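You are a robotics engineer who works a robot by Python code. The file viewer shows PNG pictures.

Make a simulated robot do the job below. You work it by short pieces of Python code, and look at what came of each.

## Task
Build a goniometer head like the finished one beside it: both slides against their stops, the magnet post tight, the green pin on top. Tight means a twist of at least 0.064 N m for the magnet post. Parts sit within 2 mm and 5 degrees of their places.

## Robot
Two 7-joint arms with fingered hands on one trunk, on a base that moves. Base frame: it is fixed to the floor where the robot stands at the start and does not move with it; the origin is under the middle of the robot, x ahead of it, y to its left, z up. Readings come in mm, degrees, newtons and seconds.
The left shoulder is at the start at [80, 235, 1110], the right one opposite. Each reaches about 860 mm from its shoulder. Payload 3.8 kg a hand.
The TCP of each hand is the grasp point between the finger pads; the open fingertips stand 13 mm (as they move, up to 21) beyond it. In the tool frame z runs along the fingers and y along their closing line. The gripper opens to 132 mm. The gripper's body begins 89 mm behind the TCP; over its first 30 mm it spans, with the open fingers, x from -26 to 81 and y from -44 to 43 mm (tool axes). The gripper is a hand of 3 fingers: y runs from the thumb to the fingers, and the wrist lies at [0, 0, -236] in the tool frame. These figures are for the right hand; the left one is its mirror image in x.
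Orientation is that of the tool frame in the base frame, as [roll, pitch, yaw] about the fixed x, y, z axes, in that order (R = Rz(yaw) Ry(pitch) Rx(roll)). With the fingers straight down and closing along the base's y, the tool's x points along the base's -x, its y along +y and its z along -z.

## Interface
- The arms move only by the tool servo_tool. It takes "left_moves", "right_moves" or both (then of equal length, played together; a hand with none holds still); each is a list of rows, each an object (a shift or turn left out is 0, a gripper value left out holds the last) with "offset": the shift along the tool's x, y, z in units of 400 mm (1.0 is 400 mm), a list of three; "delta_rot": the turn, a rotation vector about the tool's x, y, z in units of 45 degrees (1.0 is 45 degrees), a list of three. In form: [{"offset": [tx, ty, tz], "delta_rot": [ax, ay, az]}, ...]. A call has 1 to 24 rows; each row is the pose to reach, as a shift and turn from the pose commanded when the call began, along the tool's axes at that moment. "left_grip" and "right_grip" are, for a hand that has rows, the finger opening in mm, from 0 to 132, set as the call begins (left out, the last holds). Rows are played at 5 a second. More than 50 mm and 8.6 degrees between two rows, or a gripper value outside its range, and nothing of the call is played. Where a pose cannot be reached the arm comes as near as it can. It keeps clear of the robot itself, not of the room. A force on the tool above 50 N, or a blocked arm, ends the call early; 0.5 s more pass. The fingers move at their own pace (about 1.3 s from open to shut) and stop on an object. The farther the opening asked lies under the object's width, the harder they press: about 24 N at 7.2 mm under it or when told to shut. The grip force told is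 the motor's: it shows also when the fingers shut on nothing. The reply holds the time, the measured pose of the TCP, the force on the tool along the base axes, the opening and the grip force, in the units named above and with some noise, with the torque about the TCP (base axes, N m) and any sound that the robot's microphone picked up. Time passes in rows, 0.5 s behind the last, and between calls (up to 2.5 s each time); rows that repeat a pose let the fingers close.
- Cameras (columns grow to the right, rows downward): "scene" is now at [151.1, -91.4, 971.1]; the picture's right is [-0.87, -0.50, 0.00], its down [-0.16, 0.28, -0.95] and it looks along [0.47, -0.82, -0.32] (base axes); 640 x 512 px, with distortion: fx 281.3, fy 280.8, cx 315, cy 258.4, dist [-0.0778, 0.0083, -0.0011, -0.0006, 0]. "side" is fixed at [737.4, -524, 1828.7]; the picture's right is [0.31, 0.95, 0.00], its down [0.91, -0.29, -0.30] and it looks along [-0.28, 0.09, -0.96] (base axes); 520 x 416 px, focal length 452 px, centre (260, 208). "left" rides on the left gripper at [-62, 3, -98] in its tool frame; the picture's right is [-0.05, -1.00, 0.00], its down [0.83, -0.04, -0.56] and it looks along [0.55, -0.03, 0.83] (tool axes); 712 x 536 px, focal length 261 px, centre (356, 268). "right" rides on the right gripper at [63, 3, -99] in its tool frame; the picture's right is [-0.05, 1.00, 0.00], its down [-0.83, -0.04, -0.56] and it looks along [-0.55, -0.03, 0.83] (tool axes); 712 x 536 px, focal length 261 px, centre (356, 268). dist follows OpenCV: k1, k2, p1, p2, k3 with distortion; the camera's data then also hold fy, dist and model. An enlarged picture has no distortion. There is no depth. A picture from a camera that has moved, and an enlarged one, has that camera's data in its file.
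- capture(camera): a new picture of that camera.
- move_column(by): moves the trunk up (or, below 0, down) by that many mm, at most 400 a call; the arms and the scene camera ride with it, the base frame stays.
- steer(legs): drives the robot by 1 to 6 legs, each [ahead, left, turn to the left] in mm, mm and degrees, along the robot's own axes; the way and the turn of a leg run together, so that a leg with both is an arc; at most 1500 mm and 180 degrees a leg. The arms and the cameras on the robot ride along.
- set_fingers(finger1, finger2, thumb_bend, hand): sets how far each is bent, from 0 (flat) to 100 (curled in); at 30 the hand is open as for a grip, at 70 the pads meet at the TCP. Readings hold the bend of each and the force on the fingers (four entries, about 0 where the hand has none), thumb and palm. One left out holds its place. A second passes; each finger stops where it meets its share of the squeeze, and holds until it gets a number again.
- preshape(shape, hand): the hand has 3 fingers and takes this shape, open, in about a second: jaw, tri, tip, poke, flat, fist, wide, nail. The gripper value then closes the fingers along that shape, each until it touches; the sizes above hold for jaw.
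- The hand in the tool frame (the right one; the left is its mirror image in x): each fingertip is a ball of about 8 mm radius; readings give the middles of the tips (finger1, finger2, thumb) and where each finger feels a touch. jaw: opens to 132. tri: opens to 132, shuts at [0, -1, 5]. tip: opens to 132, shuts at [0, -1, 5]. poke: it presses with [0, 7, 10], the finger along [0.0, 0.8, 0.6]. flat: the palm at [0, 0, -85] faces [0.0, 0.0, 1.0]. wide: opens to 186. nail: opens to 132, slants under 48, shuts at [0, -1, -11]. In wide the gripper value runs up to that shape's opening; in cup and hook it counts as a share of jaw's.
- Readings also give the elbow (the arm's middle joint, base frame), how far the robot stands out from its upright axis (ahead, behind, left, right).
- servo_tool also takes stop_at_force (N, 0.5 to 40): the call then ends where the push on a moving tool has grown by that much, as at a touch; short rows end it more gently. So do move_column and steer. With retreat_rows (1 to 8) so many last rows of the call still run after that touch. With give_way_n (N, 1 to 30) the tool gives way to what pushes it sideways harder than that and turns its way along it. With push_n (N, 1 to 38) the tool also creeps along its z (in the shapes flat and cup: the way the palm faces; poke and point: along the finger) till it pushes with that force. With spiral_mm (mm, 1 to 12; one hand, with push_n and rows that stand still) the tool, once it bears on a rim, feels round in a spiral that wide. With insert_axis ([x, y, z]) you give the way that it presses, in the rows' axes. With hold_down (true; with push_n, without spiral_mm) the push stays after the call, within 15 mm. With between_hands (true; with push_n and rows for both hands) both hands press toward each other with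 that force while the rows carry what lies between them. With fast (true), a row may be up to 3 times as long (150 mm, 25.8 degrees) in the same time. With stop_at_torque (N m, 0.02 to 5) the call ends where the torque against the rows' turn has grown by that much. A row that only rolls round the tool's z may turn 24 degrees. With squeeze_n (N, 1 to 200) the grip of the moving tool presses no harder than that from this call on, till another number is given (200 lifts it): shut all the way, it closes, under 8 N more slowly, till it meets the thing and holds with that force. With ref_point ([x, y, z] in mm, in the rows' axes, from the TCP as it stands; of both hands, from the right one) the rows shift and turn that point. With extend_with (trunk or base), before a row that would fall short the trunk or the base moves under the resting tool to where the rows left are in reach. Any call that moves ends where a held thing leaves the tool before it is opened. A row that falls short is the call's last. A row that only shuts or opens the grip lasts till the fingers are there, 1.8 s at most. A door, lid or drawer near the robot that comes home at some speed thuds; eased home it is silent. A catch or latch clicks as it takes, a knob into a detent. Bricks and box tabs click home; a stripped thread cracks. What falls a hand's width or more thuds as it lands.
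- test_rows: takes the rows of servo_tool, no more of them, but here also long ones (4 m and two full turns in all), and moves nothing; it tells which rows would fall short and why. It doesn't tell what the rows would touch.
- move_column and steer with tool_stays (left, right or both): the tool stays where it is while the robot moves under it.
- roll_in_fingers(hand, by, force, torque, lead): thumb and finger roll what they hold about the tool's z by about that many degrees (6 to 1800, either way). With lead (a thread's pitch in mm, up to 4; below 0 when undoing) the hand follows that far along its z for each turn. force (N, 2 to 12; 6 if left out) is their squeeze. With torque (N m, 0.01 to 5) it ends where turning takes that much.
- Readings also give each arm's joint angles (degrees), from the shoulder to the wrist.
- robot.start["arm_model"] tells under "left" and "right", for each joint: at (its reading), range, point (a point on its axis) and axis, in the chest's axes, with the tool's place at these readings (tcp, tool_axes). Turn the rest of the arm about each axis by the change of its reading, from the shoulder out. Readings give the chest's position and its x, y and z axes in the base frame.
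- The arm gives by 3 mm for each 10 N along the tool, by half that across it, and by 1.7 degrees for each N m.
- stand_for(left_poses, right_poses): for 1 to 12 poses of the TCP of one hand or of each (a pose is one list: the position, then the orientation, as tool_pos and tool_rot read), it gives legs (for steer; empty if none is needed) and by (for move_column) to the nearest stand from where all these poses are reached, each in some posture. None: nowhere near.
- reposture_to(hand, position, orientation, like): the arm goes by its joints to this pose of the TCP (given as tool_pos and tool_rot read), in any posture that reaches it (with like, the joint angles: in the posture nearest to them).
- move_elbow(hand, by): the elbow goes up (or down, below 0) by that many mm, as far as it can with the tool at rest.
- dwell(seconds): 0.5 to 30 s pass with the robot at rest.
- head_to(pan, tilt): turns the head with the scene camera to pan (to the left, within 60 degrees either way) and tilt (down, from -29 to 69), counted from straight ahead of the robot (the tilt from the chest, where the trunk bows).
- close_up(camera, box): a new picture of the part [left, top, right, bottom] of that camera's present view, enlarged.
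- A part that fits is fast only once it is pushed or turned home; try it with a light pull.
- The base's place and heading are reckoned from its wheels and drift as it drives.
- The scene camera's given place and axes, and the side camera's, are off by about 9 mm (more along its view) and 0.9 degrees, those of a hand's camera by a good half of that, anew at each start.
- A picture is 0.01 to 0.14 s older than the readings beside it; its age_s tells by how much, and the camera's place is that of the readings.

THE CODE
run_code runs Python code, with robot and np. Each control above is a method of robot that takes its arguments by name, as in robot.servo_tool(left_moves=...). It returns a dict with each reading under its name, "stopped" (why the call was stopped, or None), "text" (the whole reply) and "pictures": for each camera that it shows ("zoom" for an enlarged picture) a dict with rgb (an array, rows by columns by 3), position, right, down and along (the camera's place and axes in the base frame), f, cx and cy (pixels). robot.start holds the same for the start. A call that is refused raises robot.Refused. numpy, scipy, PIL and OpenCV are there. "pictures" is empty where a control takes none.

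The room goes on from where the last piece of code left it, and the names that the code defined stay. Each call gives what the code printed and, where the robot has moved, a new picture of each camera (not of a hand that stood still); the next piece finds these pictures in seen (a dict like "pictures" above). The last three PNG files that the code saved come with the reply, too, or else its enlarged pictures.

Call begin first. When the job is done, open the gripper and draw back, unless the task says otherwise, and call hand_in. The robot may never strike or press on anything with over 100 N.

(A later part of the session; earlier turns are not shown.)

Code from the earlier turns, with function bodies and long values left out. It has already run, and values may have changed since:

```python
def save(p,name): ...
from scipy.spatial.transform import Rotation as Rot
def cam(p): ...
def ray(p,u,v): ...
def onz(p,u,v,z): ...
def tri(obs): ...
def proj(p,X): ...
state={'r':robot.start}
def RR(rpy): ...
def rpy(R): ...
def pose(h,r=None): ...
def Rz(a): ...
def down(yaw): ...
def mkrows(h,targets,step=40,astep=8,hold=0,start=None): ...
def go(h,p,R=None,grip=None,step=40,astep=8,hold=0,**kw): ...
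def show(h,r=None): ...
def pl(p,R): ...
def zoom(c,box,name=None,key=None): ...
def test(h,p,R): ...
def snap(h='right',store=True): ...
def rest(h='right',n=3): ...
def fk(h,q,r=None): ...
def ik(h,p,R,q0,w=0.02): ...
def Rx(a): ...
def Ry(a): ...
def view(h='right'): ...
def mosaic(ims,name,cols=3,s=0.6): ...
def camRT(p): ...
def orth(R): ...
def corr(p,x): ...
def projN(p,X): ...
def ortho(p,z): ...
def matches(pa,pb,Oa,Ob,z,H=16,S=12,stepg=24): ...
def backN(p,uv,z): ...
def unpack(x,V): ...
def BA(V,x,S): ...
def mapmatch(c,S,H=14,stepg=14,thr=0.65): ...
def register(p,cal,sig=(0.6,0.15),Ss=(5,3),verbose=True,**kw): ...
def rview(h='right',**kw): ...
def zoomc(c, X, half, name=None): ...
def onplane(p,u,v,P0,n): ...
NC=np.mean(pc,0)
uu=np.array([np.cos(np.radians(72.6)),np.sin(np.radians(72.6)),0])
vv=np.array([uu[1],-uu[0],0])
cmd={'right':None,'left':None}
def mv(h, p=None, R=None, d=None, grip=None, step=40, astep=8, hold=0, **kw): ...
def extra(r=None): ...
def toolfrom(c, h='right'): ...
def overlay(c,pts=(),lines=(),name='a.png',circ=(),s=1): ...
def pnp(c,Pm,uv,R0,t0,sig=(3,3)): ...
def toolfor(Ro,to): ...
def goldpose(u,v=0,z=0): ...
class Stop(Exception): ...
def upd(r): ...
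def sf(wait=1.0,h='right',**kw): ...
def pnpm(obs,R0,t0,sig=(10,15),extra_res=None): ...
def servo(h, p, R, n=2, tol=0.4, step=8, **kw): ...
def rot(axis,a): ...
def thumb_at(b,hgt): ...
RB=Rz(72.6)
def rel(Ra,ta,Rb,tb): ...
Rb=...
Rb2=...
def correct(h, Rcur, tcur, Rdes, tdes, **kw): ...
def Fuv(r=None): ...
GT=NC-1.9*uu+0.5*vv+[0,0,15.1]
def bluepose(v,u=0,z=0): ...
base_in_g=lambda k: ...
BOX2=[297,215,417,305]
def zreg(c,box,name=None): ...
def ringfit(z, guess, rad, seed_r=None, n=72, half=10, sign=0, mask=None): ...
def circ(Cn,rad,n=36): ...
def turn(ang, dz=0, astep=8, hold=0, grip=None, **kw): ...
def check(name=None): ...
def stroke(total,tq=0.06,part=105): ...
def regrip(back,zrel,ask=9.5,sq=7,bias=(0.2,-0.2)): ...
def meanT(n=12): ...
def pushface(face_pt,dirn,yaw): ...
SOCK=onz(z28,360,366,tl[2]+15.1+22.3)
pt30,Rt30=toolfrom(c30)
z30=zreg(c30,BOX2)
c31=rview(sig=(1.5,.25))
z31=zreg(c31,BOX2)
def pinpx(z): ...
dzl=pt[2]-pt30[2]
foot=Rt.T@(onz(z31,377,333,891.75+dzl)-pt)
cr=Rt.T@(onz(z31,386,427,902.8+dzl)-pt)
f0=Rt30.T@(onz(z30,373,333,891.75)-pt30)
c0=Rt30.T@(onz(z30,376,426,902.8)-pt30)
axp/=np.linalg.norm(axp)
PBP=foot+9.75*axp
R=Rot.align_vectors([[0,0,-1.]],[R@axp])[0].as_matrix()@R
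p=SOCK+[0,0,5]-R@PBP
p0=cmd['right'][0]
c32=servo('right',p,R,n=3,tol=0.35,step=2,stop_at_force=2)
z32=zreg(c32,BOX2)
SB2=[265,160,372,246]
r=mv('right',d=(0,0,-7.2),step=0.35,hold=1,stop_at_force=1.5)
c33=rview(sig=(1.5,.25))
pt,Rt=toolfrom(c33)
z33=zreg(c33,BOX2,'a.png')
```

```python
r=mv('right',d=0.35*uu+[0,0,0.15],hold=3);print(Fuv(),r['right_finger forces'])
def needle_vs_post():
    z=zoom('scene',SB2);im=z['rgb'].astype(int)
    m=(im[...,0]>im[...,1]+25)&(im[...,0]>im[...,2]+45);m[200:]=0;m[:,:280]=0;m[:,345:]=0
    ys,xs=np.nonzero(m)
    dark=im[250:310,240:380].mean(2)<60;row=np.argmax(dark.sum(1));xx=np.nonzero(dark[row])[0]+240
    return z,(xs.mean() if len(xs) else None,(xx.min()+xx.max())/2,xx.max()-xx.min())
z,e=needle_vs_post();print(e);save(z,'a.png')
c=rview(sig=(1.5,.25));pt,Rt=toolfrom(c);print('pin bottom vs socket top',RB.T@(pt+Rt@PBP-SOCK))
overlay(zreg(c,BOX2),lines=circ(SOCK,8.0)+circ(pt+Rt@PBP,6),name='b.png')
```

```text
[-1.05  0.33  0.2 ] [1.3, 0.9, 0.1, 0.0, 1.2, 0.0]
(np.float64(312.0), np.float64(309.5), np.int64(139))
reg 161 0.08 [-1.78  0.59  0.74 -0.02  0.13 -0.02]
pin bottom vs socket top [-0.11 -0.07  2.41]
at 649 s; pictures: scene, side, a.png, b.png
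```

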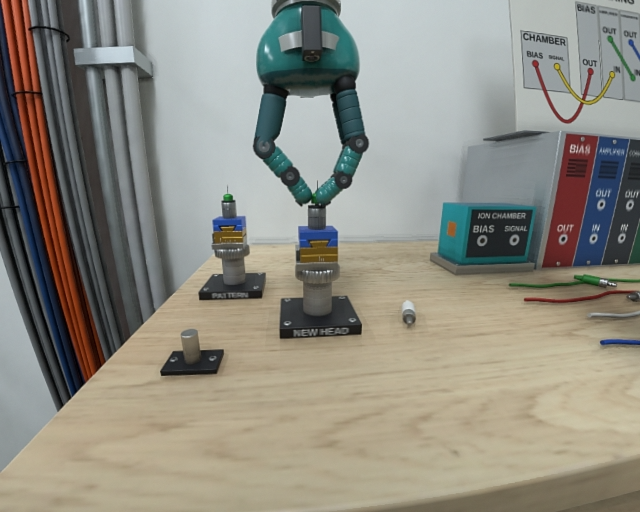

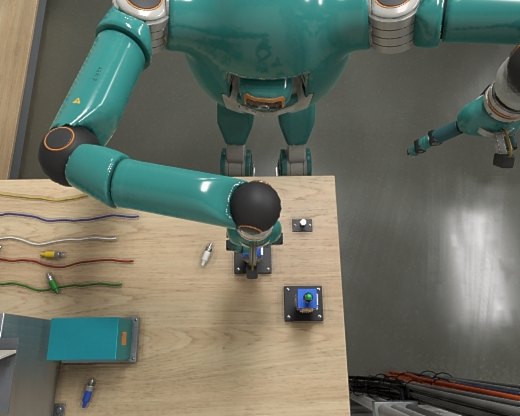

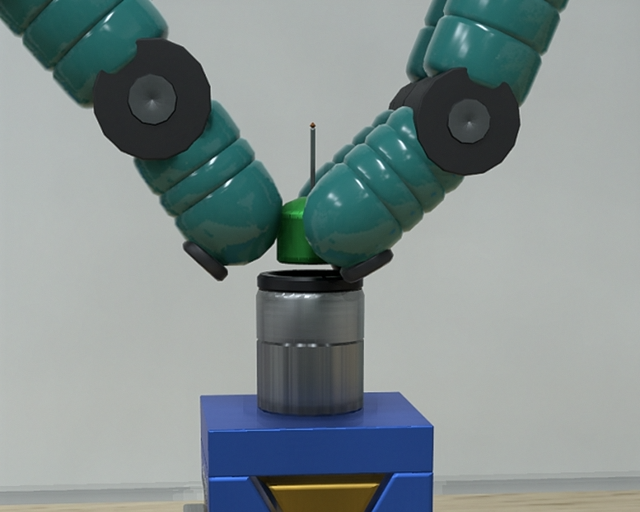

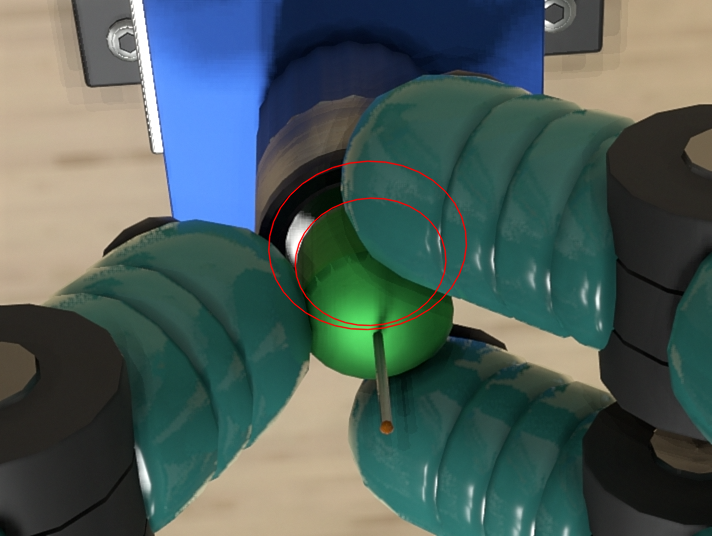

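```python
r=mv('right',d=(0,0,0),grip=10.5,hold=8);print(Fuv(),r['right_finger forces'],r['right_fingertips'],r['right_opening']);extra()
zoom('scene',SB2,'a.png');zoom('right',BOX2,'b.png');
```

```text
[-0.07  0.13  0.4 ] [0.0, 0.1, 0.0, 0.0, 0.1, 0.0] [[11.3, 13.4, 5.5], [-12.0, 14.3, 5.4], [0.3, -13.2, 4.5]] 11.1
  > right joints allow a turn about the tool's z of: [190.0, -160.0]
  > stops so far: 1
at 651 s; pictures: scene, right, side, a.png, b.png
```

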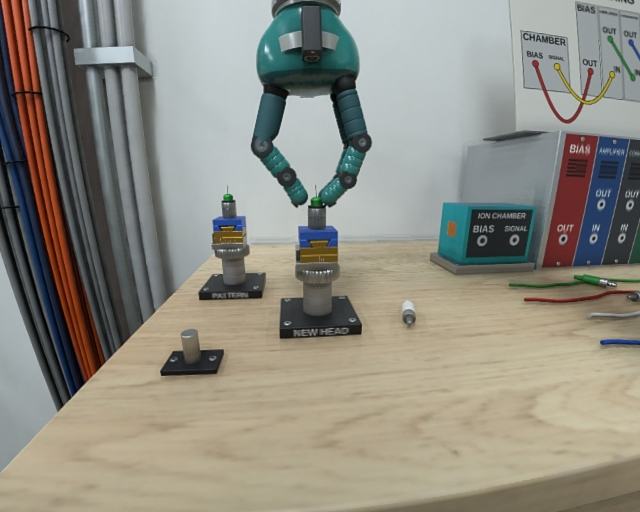

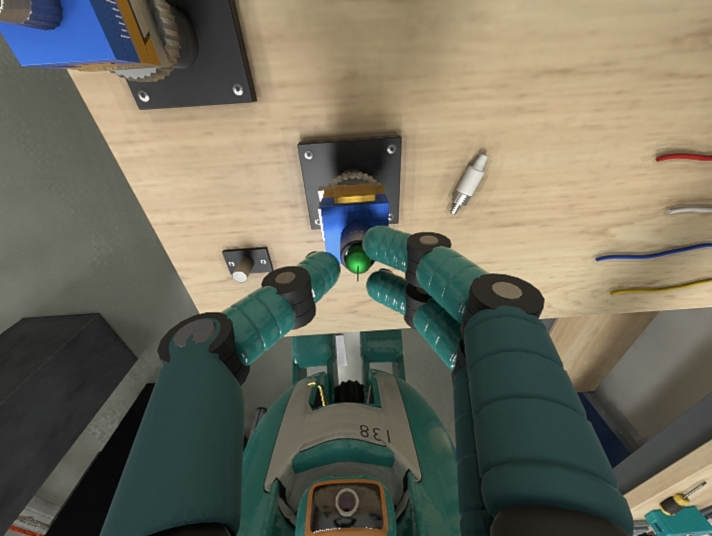

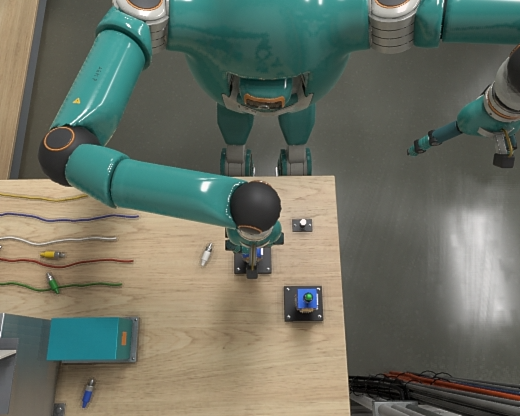

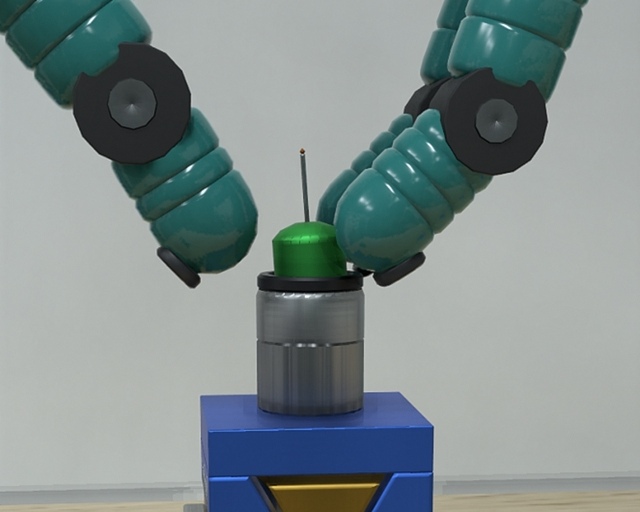

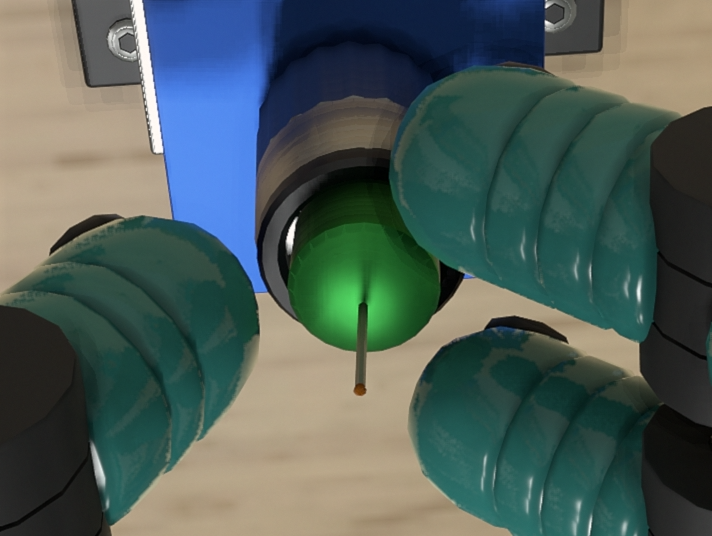

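```python
r=mv('right',d=(0,0,0),grip=40,hold=6,squeeze_n=200)
r=mv('right',d=(0,0,38),R=down(162.6),step=8,hold=1)
c34=rview(sig=(1.5,.25));z34=zoomc(c34,SOCK+[0,0,5],60,'a.png')
zs34=zoom('scene',[265,165,372,251],'c.png')
mv('right',R=down(72.6),hold=1)
c35=rview(sig=(1.5,.25));z35=zoomc(c35,SOCK+[0,0,5],60,'b.png')
```

```text
reg 195 0.061 [-1.11  0.02  0.5  -0.06  0.07 -0.05]
reg 289 0.085 [ 0.73  0.17  0.69  0.01  0.18 -0.02]
at 658 s; pictures: scene, right, side, a.png, c.png, b.png
```

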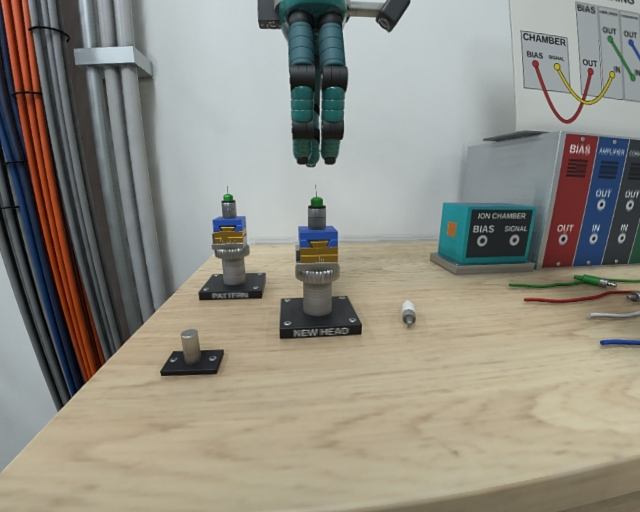

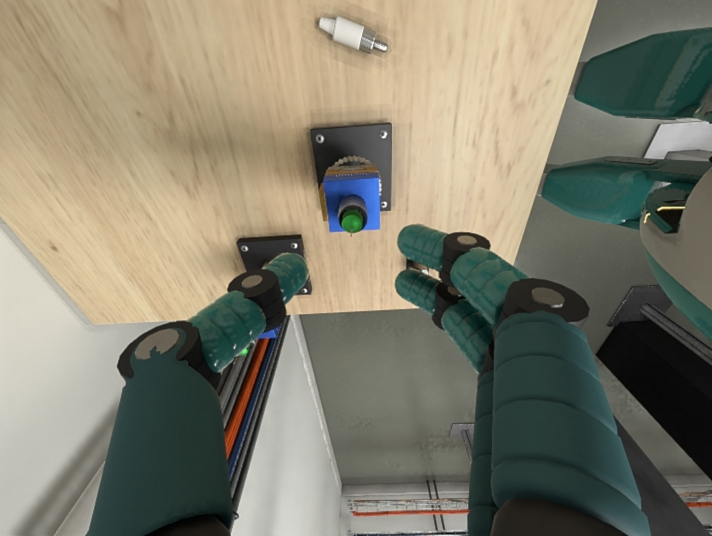

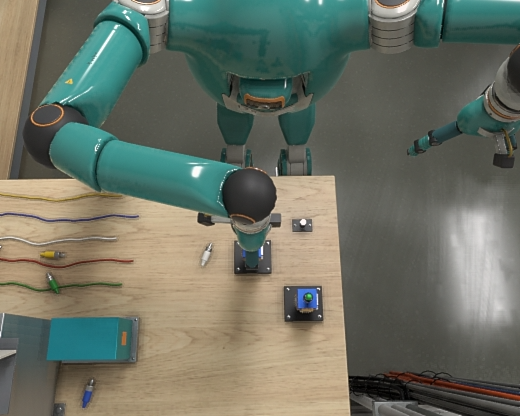

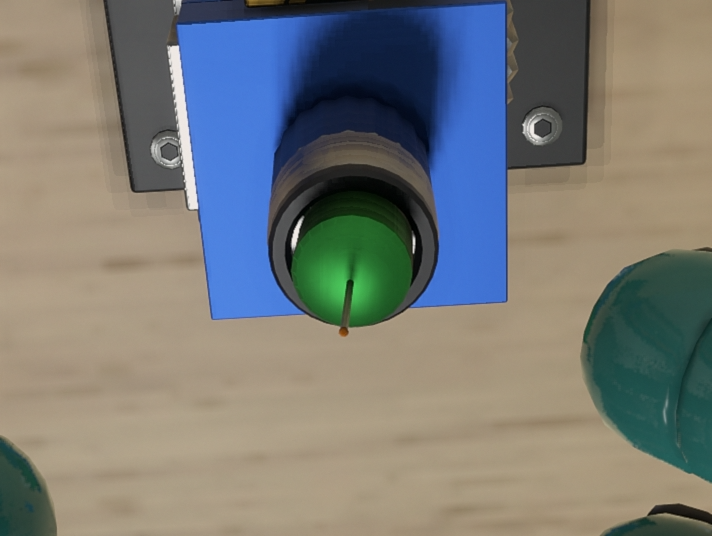

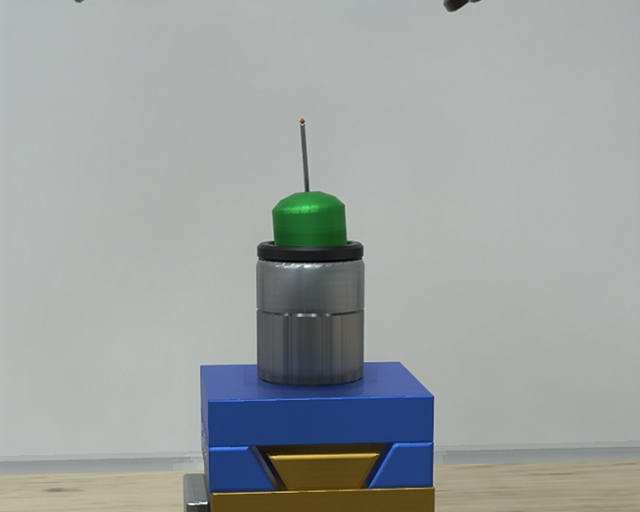

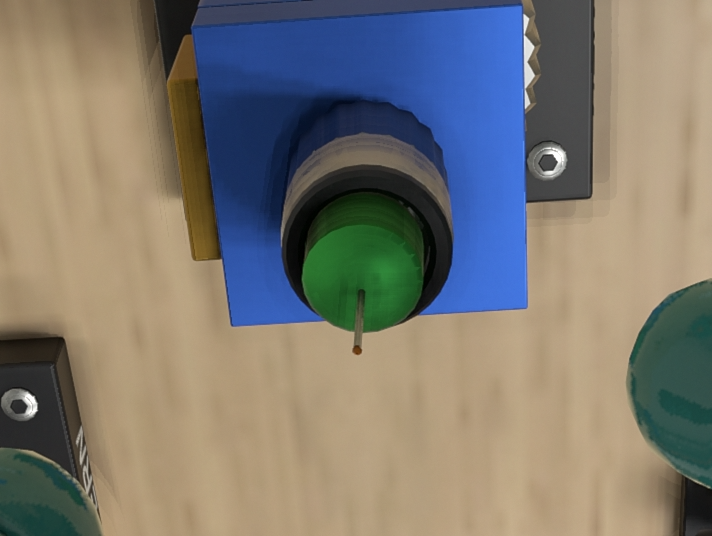

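```python
crs,e1=tri([(z34,343.5,331.5),(z35,357,350.5)]);ft,e2=tri([(z34,351,283),(z35,361,292)]);rg_,e3=tri([(z34,353,251),(z35,367,252)])
print(crs,ft,rg_,e1,e2,e3);ln=RB.T@(crs-ft);print('lean (u,-v)',np.degrees(ln[:2]/ln[2]),'foot vs ring',RB.T@(ft-rg_))
ld=(crs-ft)*[1,1,0];ld/=np.linalg.norm(ld);la=np.degrees(np.arctan2(ld[1],ld[0]));print(la)
Rp=down(la-90)
th=np.array(state['r']['right_fingertips'][2]);print(th)
SH=ft-[0,0,2.55]
ball=SH-12*ld+[0,0,6.0+4]
p=ball-Rp@th;print(p)
mv('right',d=(0,0,5))
for yw in (160,240):
    mv('right',R=down(yw))
mv('right',(p[0],p[1],cmd['right'][0][2]),Rp,hold=1);show('right')
c=servo('right',p+[0,0,15],Rp,n=2,tol=0.4,step=4)
r=mv('right',d=(0,0,-14.5),step=2,hold=1,stop_at_force=1.5)
c=servo('right',p,Rp,n=2,tol=0.5,step=1,stop_at_force=1.5)
zoom('scene',[265,165,372,251],'a.png');zoom('right',[260,200,400,305],'b.png');
```

```text
[ 534.89 -474.08  992.85] [ 534.3  -474.76  982.03] [ 533.63 -474.89  973.24] [0.32, 0.32] [0.31, 0.31] [0.27, 0.27]
lean (u,-v) [ 4.38 -1.89] foot vs ring [ 0.33 -0.6   8.79]
49.20705706223744
[ -0.1 -28.8   4.4]
[ 545.2  -461.97  993.88]
right pos [543.8, -462.6, 1029.9] rot [-179.8, 0.1, 139.0] F [-0.6, -0.1, -0.1] T [0.02, -0.02, 0.01] open 40.0 gf 0.0 q [120.1, 41.6, -64.6, 89.4, -78.0, 103.4, -170.2]
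err [  1.22  -0.79 -21.05] [ 0.16 -0.18  0.28]
err [ 0.58 -0.06  0.05] [ 0.15 -0.12 -0.15]
err [-0.37  0.25 -0.01] [-0.32  0.08 -0.15]
err [-0.6  -0.7  -1.06] [-0.32  0.08 -0.16]
err [ 0.33 -0.09  0.29] [ 0.16 -0.1   0.34]
at 673 s; pictures: scene, right, side, a.png, b.png
```

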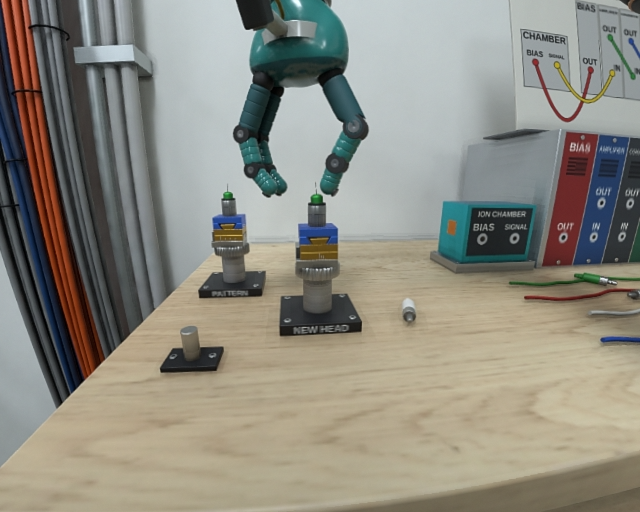

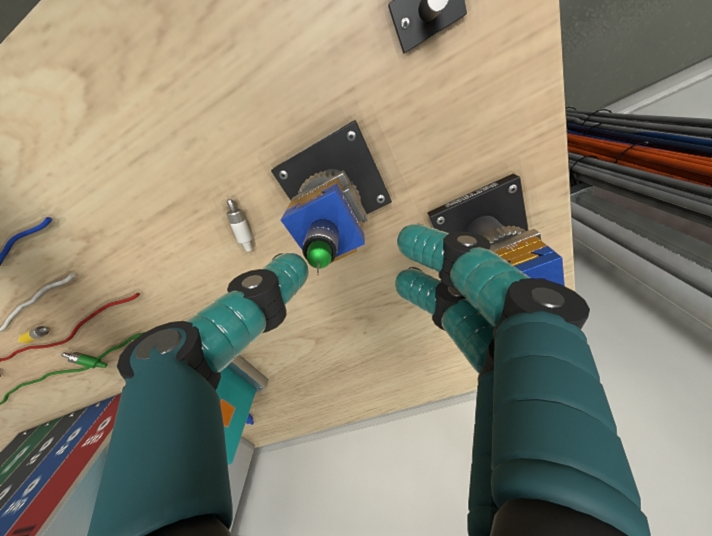

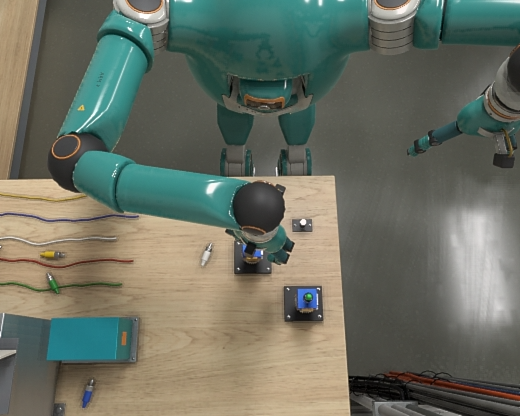

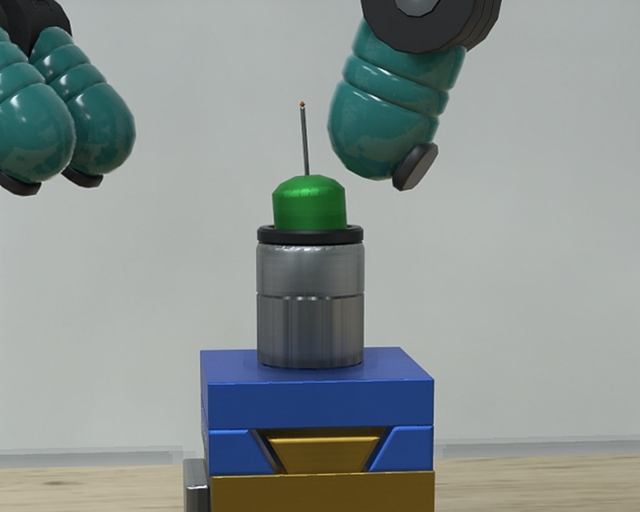

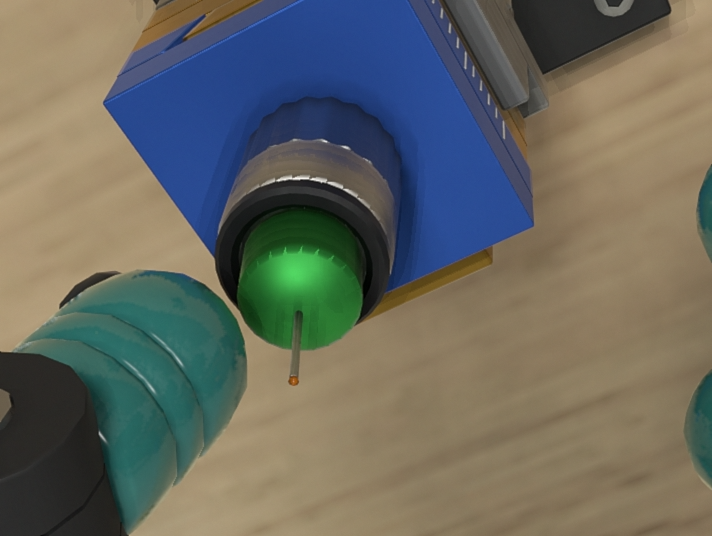

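```python
r=mv('right',d=0.7*ld+[0,0,-2.0],step=0.7,hold=1,stop_at_force=1.5);print(Fuv(),r['right_finger forces'])
ims=[]
for i in range(4):
    r=mv('right',d=0.1*ld+[0,0,-1.0],step=0.35,hold=2,stop_at_force=1.8);print(Fuv(),r['right_finger forces'])
    z=zoom('scene',[265,165,372,251]);ims.append(z['rgb'][60:360,170:470])
    if r['stopped'] or r['right_finger forces'][4]>1.5: break
mosaic(ims,'a.png',len(ims),1.2);zoom('right',[260,200,400,305],'b.png');
```

```text
[0.82 0.27 0.5 ] [0.1, 0.0, 0.1, 0.0, 0.0, 0.0]
[-0.37 -0.51  0.  ] [0.0, 0.0, 0.1, 0.1, 0.0, 0.0]
[0.14 0.79 0.1 ] [0.0, 0.0, 0.1, 0.1, 0.1, 0.0]
[-0.76  0.24  0.4 ] [0.1, 0.0, 0.1, 0.0, 0.6, 0.0]
[-0.58  0.5   0.8 ] [0.1, 0.1, 0.1, 0.0, 0.5, 0.0]
at 680 s; pictures: scene, right, side, a.png, b.png
```

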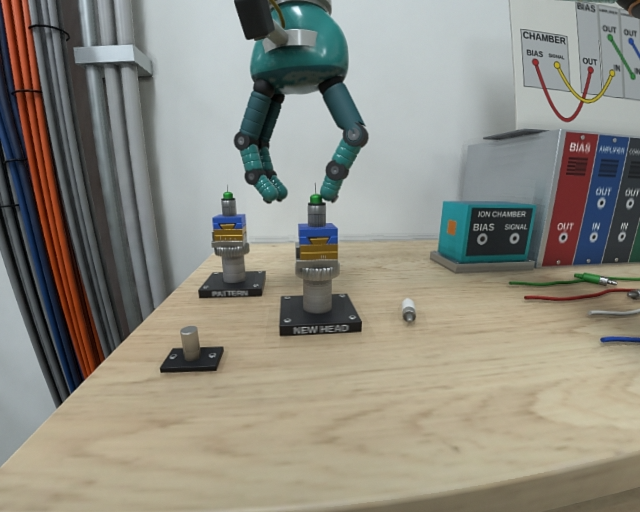

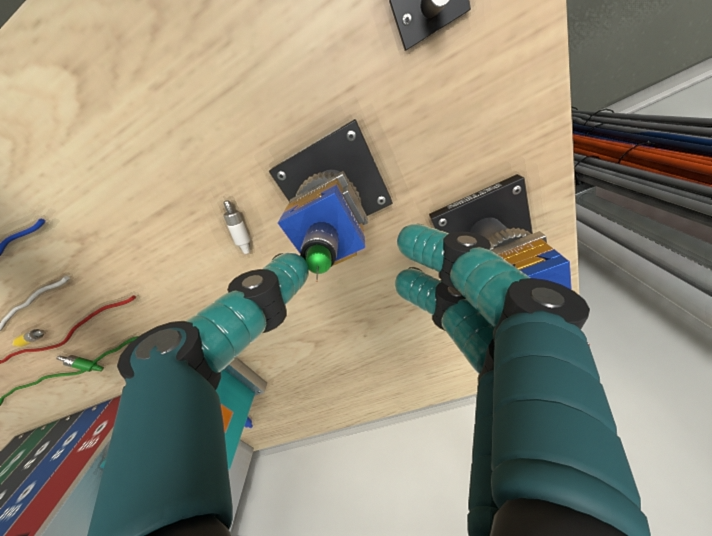

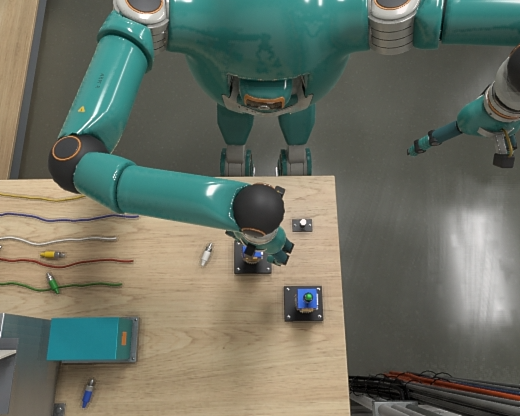

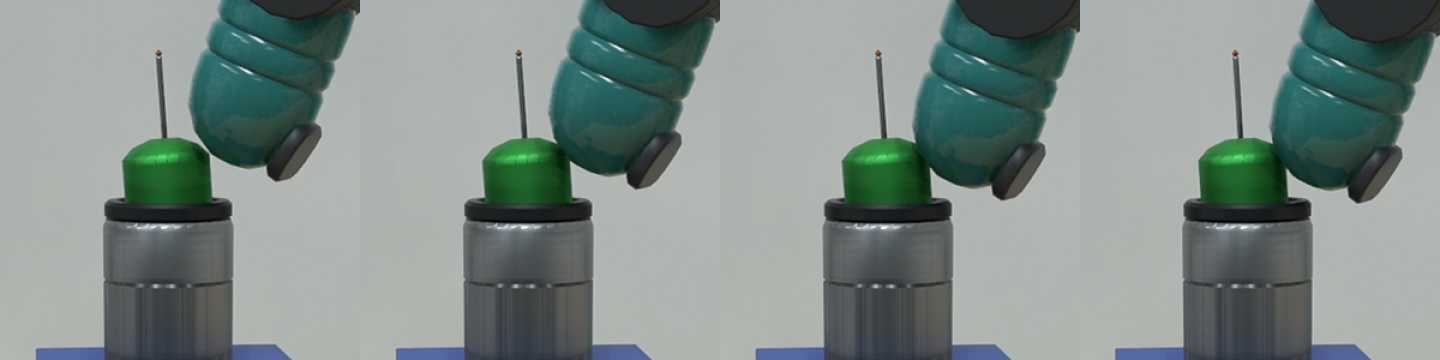

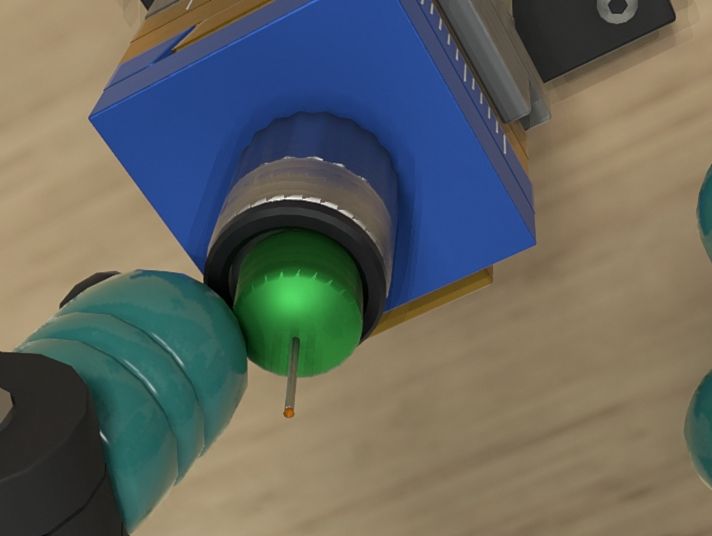

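```python
ims=[zoom('scene',[265,165,372,251])['rgb'][60:360,170:470]]
r=mv('right',d=-2.0*ld+[0,0,0.3],step=0.5,hold=3);print(Fuv(),r['right_finger forces'])
ims.append(zoom('scene',[265,165,372,251])['rgb'][60:360,170:470])
r=upd(robot.dwell(seconds=2))
ims.append(zoom('scene',[265,165,372,251])['rgb'][60:360,170:470])
mosaic(ims,'a.png',3,1.6);zoom('right',[260,200,400,305],'b.png');
```

```text
[-0.79  0.14  0.6 ] [0.0, 0.0, 0.1, 0.0, 0.1, 0.0]
at 683 s; pictures: scene, side, a.png, b.png
```

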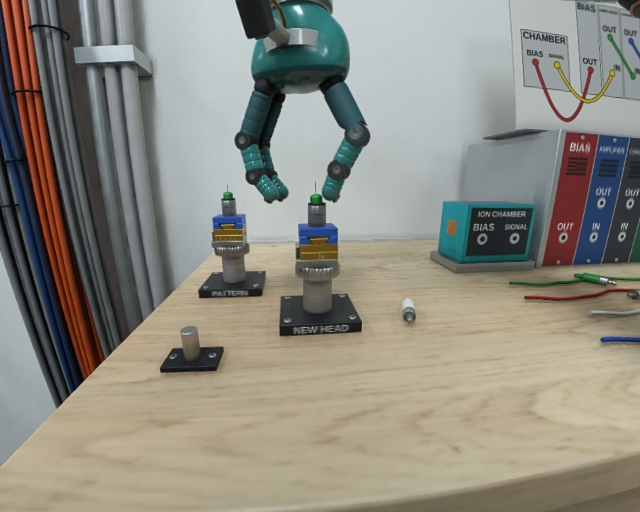

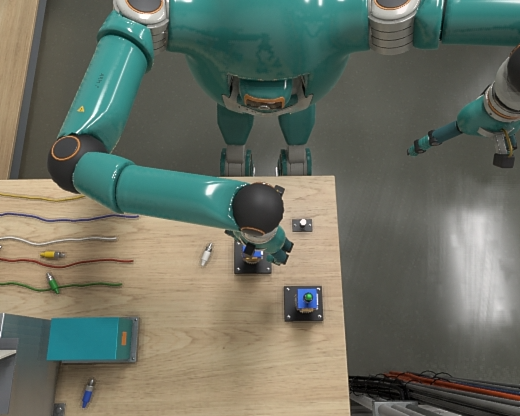

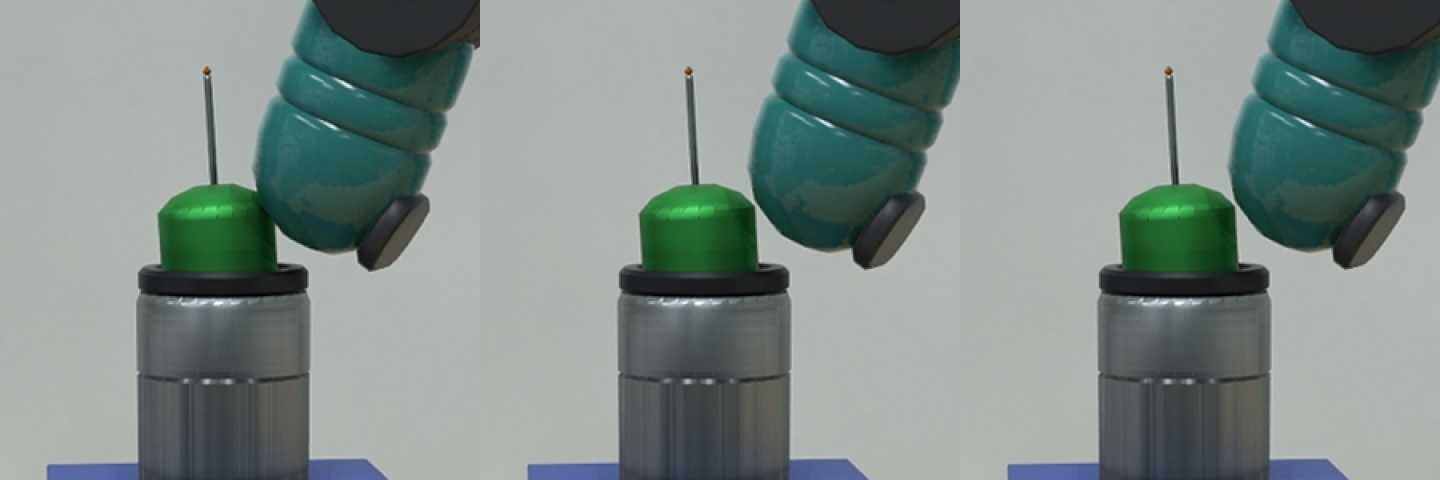

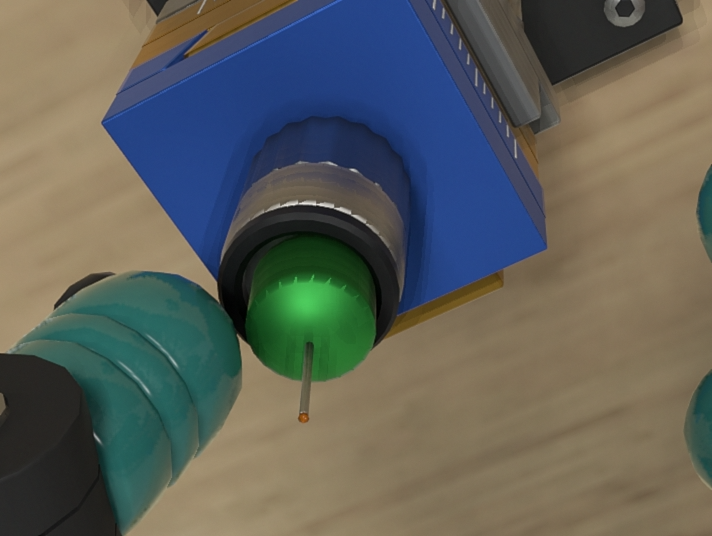

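```python
SB3=[265,165,372,251]
def crop(): return zoom('scene',SB3)['rgb'][60:360,170:470]
r=mv('right',d=[0,0,3.0],step=1,hold=1)
ball=SH+0.45*ld-10.9*ld+[0,0,8.3]
c=servo('right',ball-Rp@th,Rp,n=3,tol=0.35,step=0.7,stop_at_force=1.5)
ims=[crop()]
for i in range(5):
    r=mv('right',d=[0,0,-0.8],step=0.3,hold=2,stop_at_force=2.5);print(Fuv(),r['right_finger forces'])
    ims.append(crop())
    if r['stopped'] or r['right_finger forces'][4]>2.0: break
mosaic(ims,'a.png',3,1.5);zoom('right',[260,200,400,305],'b.png');
```

```text
err [1.36 2.6  1.74] [ 0.16 -0.1   0.33]
err [ 0.54  0.85 -0.46] [-0.34  0.1  -0.15]
err [-0.18 -0.92  0.57] [ 0.14 -0.09 -0.15]
err [ 0.32  0.67 -0.5 ] [ 0.15 -0.08  0.37]
[-0.42  0.34 -0.1 ] [0.0, 0.0, 0.0, 0.0, 0.1, 0.0]
[-1.04  0.01 -0.6 ] [0.0, 0.0, 0.1, 0.1, 0.1, 0.0]
[-0.27  0.82  0.6 ] [0.0, 0.0, 0.0, 0.0, 0.0, 0.0]
[-0.51  0.05  0.  ] [0.0, 0.0, 0.0, 0.0, 0.2, 0.0]
[-0.66 -0.42  2.2 ] [0.0, 0.0, 0.0, 0.0, 1.7, 0.0]
at 695 s; pictures: scene, side, a.png, b.png
```

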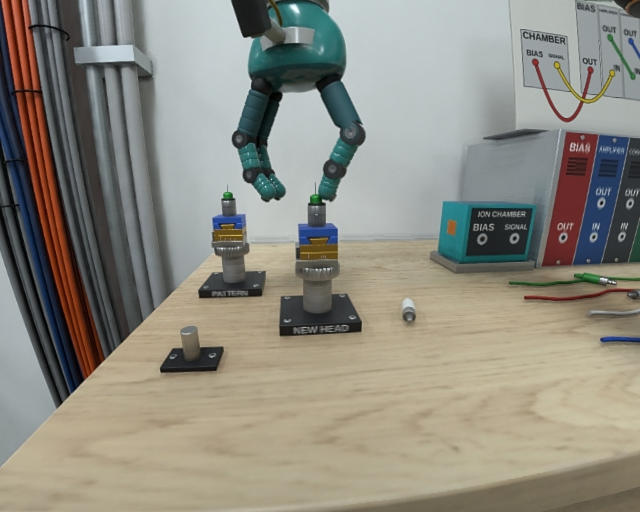

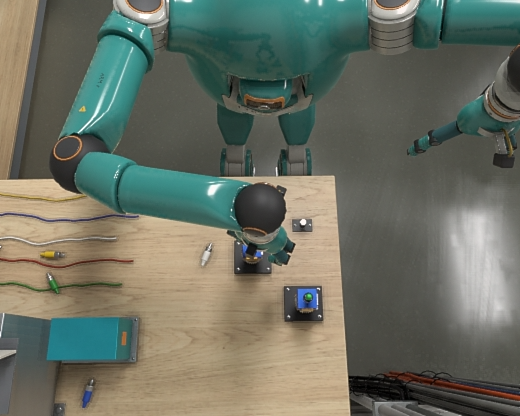

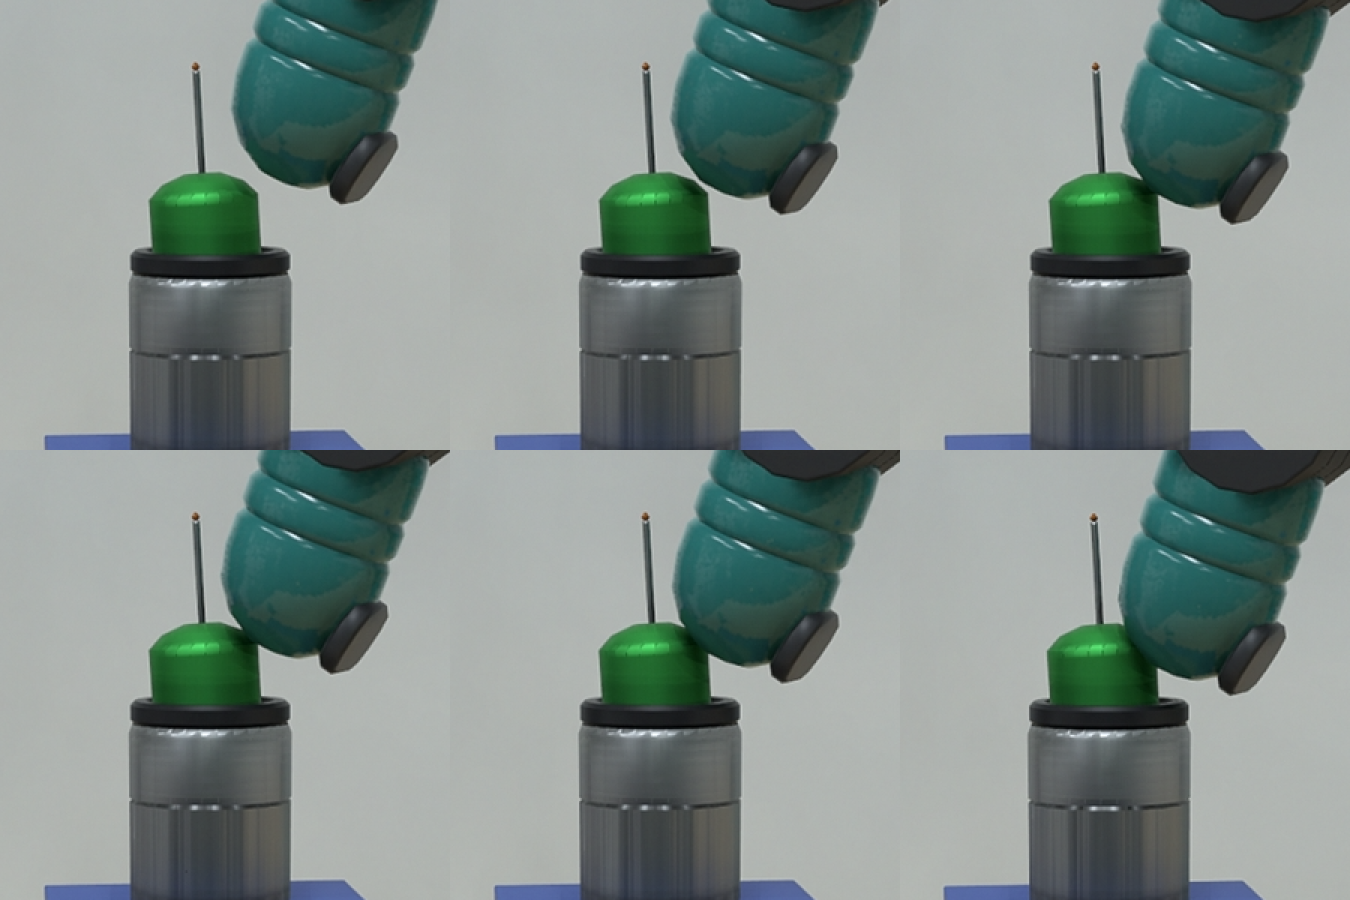

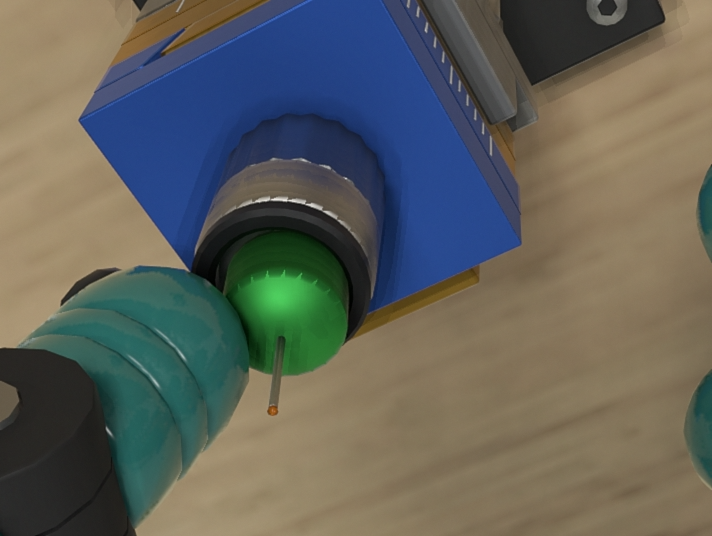

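```python
r=mv('right',d=-4*ld+[0,0,3],step=1,hold=1)
r=mv('right',d=(0,0,40),step=8)
mv('right',SOCK-60*uu+[0,0,65],down(200))
mv('right',SOCK-75*uu+[0,0,65],down(72.6),grip=90)
mv('right',SOCK-85*uu+[0,0,-22],down(72.6),step=12,hold=2,stop_at_force=3);show('right')
c36=rview(sig=(1.5,.25));z36=zoomc(c36,SOCK+[0,0,2],60,'a.png')
zs36=zoom('scene',SB3,'b.png')
```

```text
right pos [508.7, -557.3, 950.9] rot [180.0, -0.1, -107.6] F [0.3, -0.3, -0.5] T [0.03, -0.02, 0.0] open 87.5 gf 0.0 q [124.0, 60.8, -89.0, 105.8, -73.3, 81.8, 69.1]
reg 220 0.092 [-0.42  1.38  0.98  0.01  0.07 -0.08]
at 710 s; pictures: scene, right, side, a.png, b.png
```

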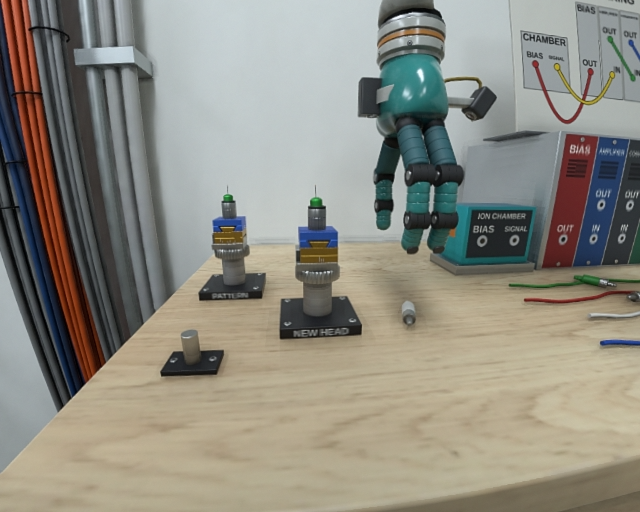

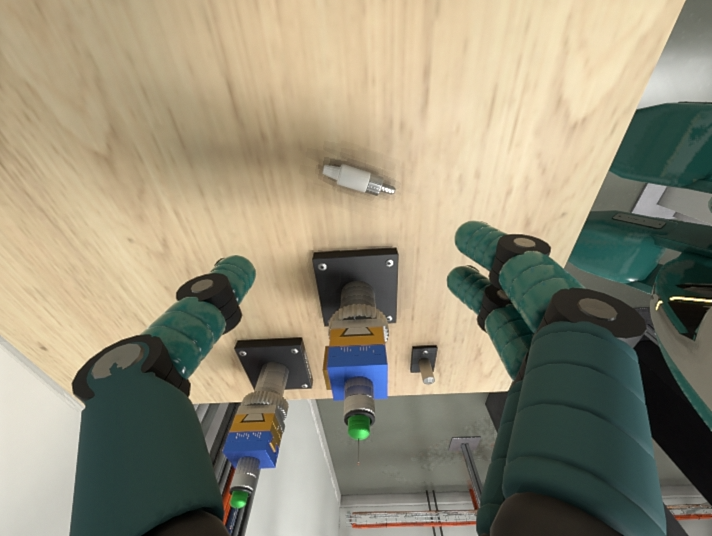

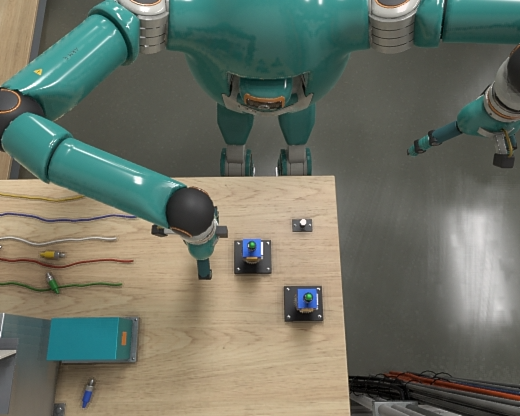

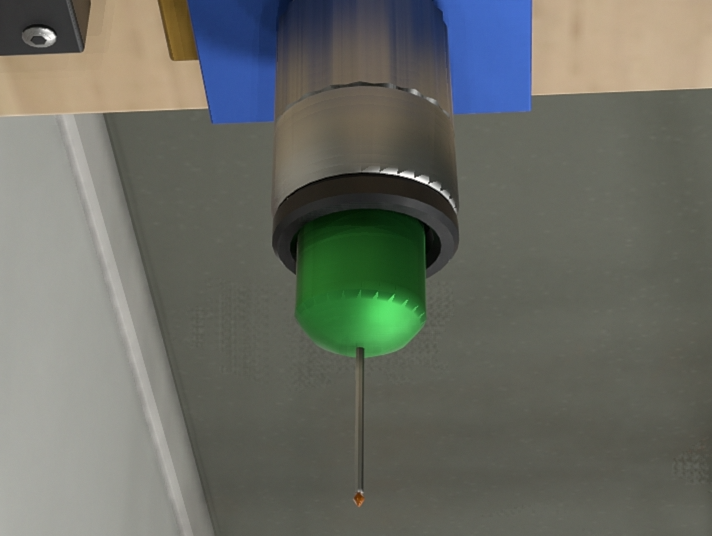

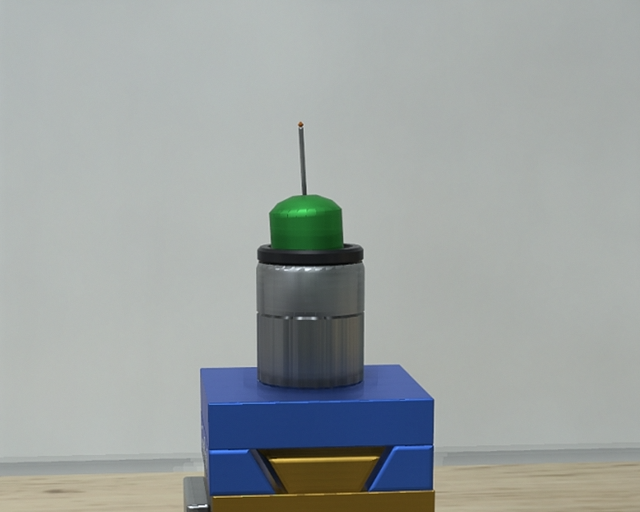

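```python
def needle_line(z,x0,y0,y1,w=12):
    gI=z['rgb'].astype(float).mean(2);ys=np.arange(y0,y1);xs=[]
    for y in ys:
        seg=gI[y,x0-w:x0+w+1];bg=np.median(np.r_[seg[:3],seg[-3:]]);d=np.abs(seg-bg);on=d>0.35*d.max()
        idx=np.nonzero(on)[0];xs.append(x0-w+(idx.min()+idx.max())/2)
    k=np.polyfit(ys,xs,1);return (np.polyval(k,y0),y0),(np.polyval(k,y1),y1)
def plane_n(z,a,b):
    n=np.cross(ray(z,*a)[1],ray(z,*b)[1]);return n/np.linalg.norm(n)
def lean(zh,zs,ha,sa):
    a,b=needle_line(zh,*ha);n1=plane_n(zh,a,b);a2,b2=needle_line(zs,*sa);n2=plane_n(zs,a2,b2)
    d=np.cross(n1,n2);d=RB.T@(d/d[2]);print(a,b,a2,b2);print('lean deg (u,-v)',np.degrees(np.arctan(d[:2])),'total',np.degrees(np.arctan(np.hypot(*d[:2]))))
# scene camera roll correction from the earlier base fit
dRs=Rb@Rb2.T;zs=dict(zs36)
for k in('right','down','along'): zs[k]=dRs@np.array(zs36[k])
lean(z36,zs,(360,362,486),(302,132,192))
# post edges as reference
for z,a,b in ((z36,(364,20),(366,243)),(zs,(311,375),(310.5,270))):
    n=plane_n(z,a,b);print('post lean seen',np.degrees(np.arcsin(n[2])))
zp=zoom('scene',[175,170,282,256],'a.png')
for k in('right','down','along'): zp[k]=dRs@np.array(zp[k])
```

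```text
(np.float64(359.26458064516135), 362) (np.float64(361.19453186467354), 486) (np.float64(300.65683060109296), 132) (np.float64(304.03276836158193), 192)
lean deg (u,-v) [ 3.1  -0.08] total 3.1052082483649217
post lean seen -0.6035049495245791
post lean seen 0.14048995389404653
at 710 s; pictures: a.png
```

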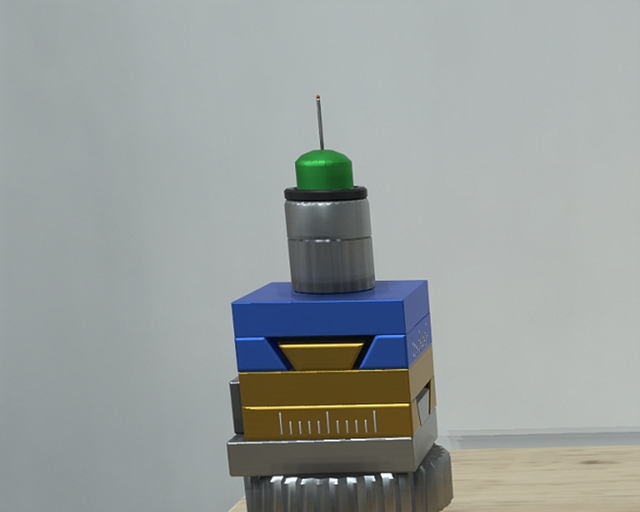

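```python
z37=zoomc(c36,NC+[0,0,15],75,'a.png')
mv('right',SOCK-85*uu+[0,0,65],step=15)
mv('right',SOCK-60*uu+[0,0,65],down(162.6))
mv('right',SOCK+5*vv+[0,0,50],down(162.6),step=15,hold=2)
c38=rview(sig=(1.5,.25));z38=zoomc(c38,GT+[0,0,12],62,'b.png')
zoom('scene',[235,180,405,316],'c.png');
```

```text
reg 254 0.063 [-0.58  0.67 -0.36 -0.19 -0.07 -0.16]
at 716 s; pictures: scene, right, side, a.png, b.png, c.png
```

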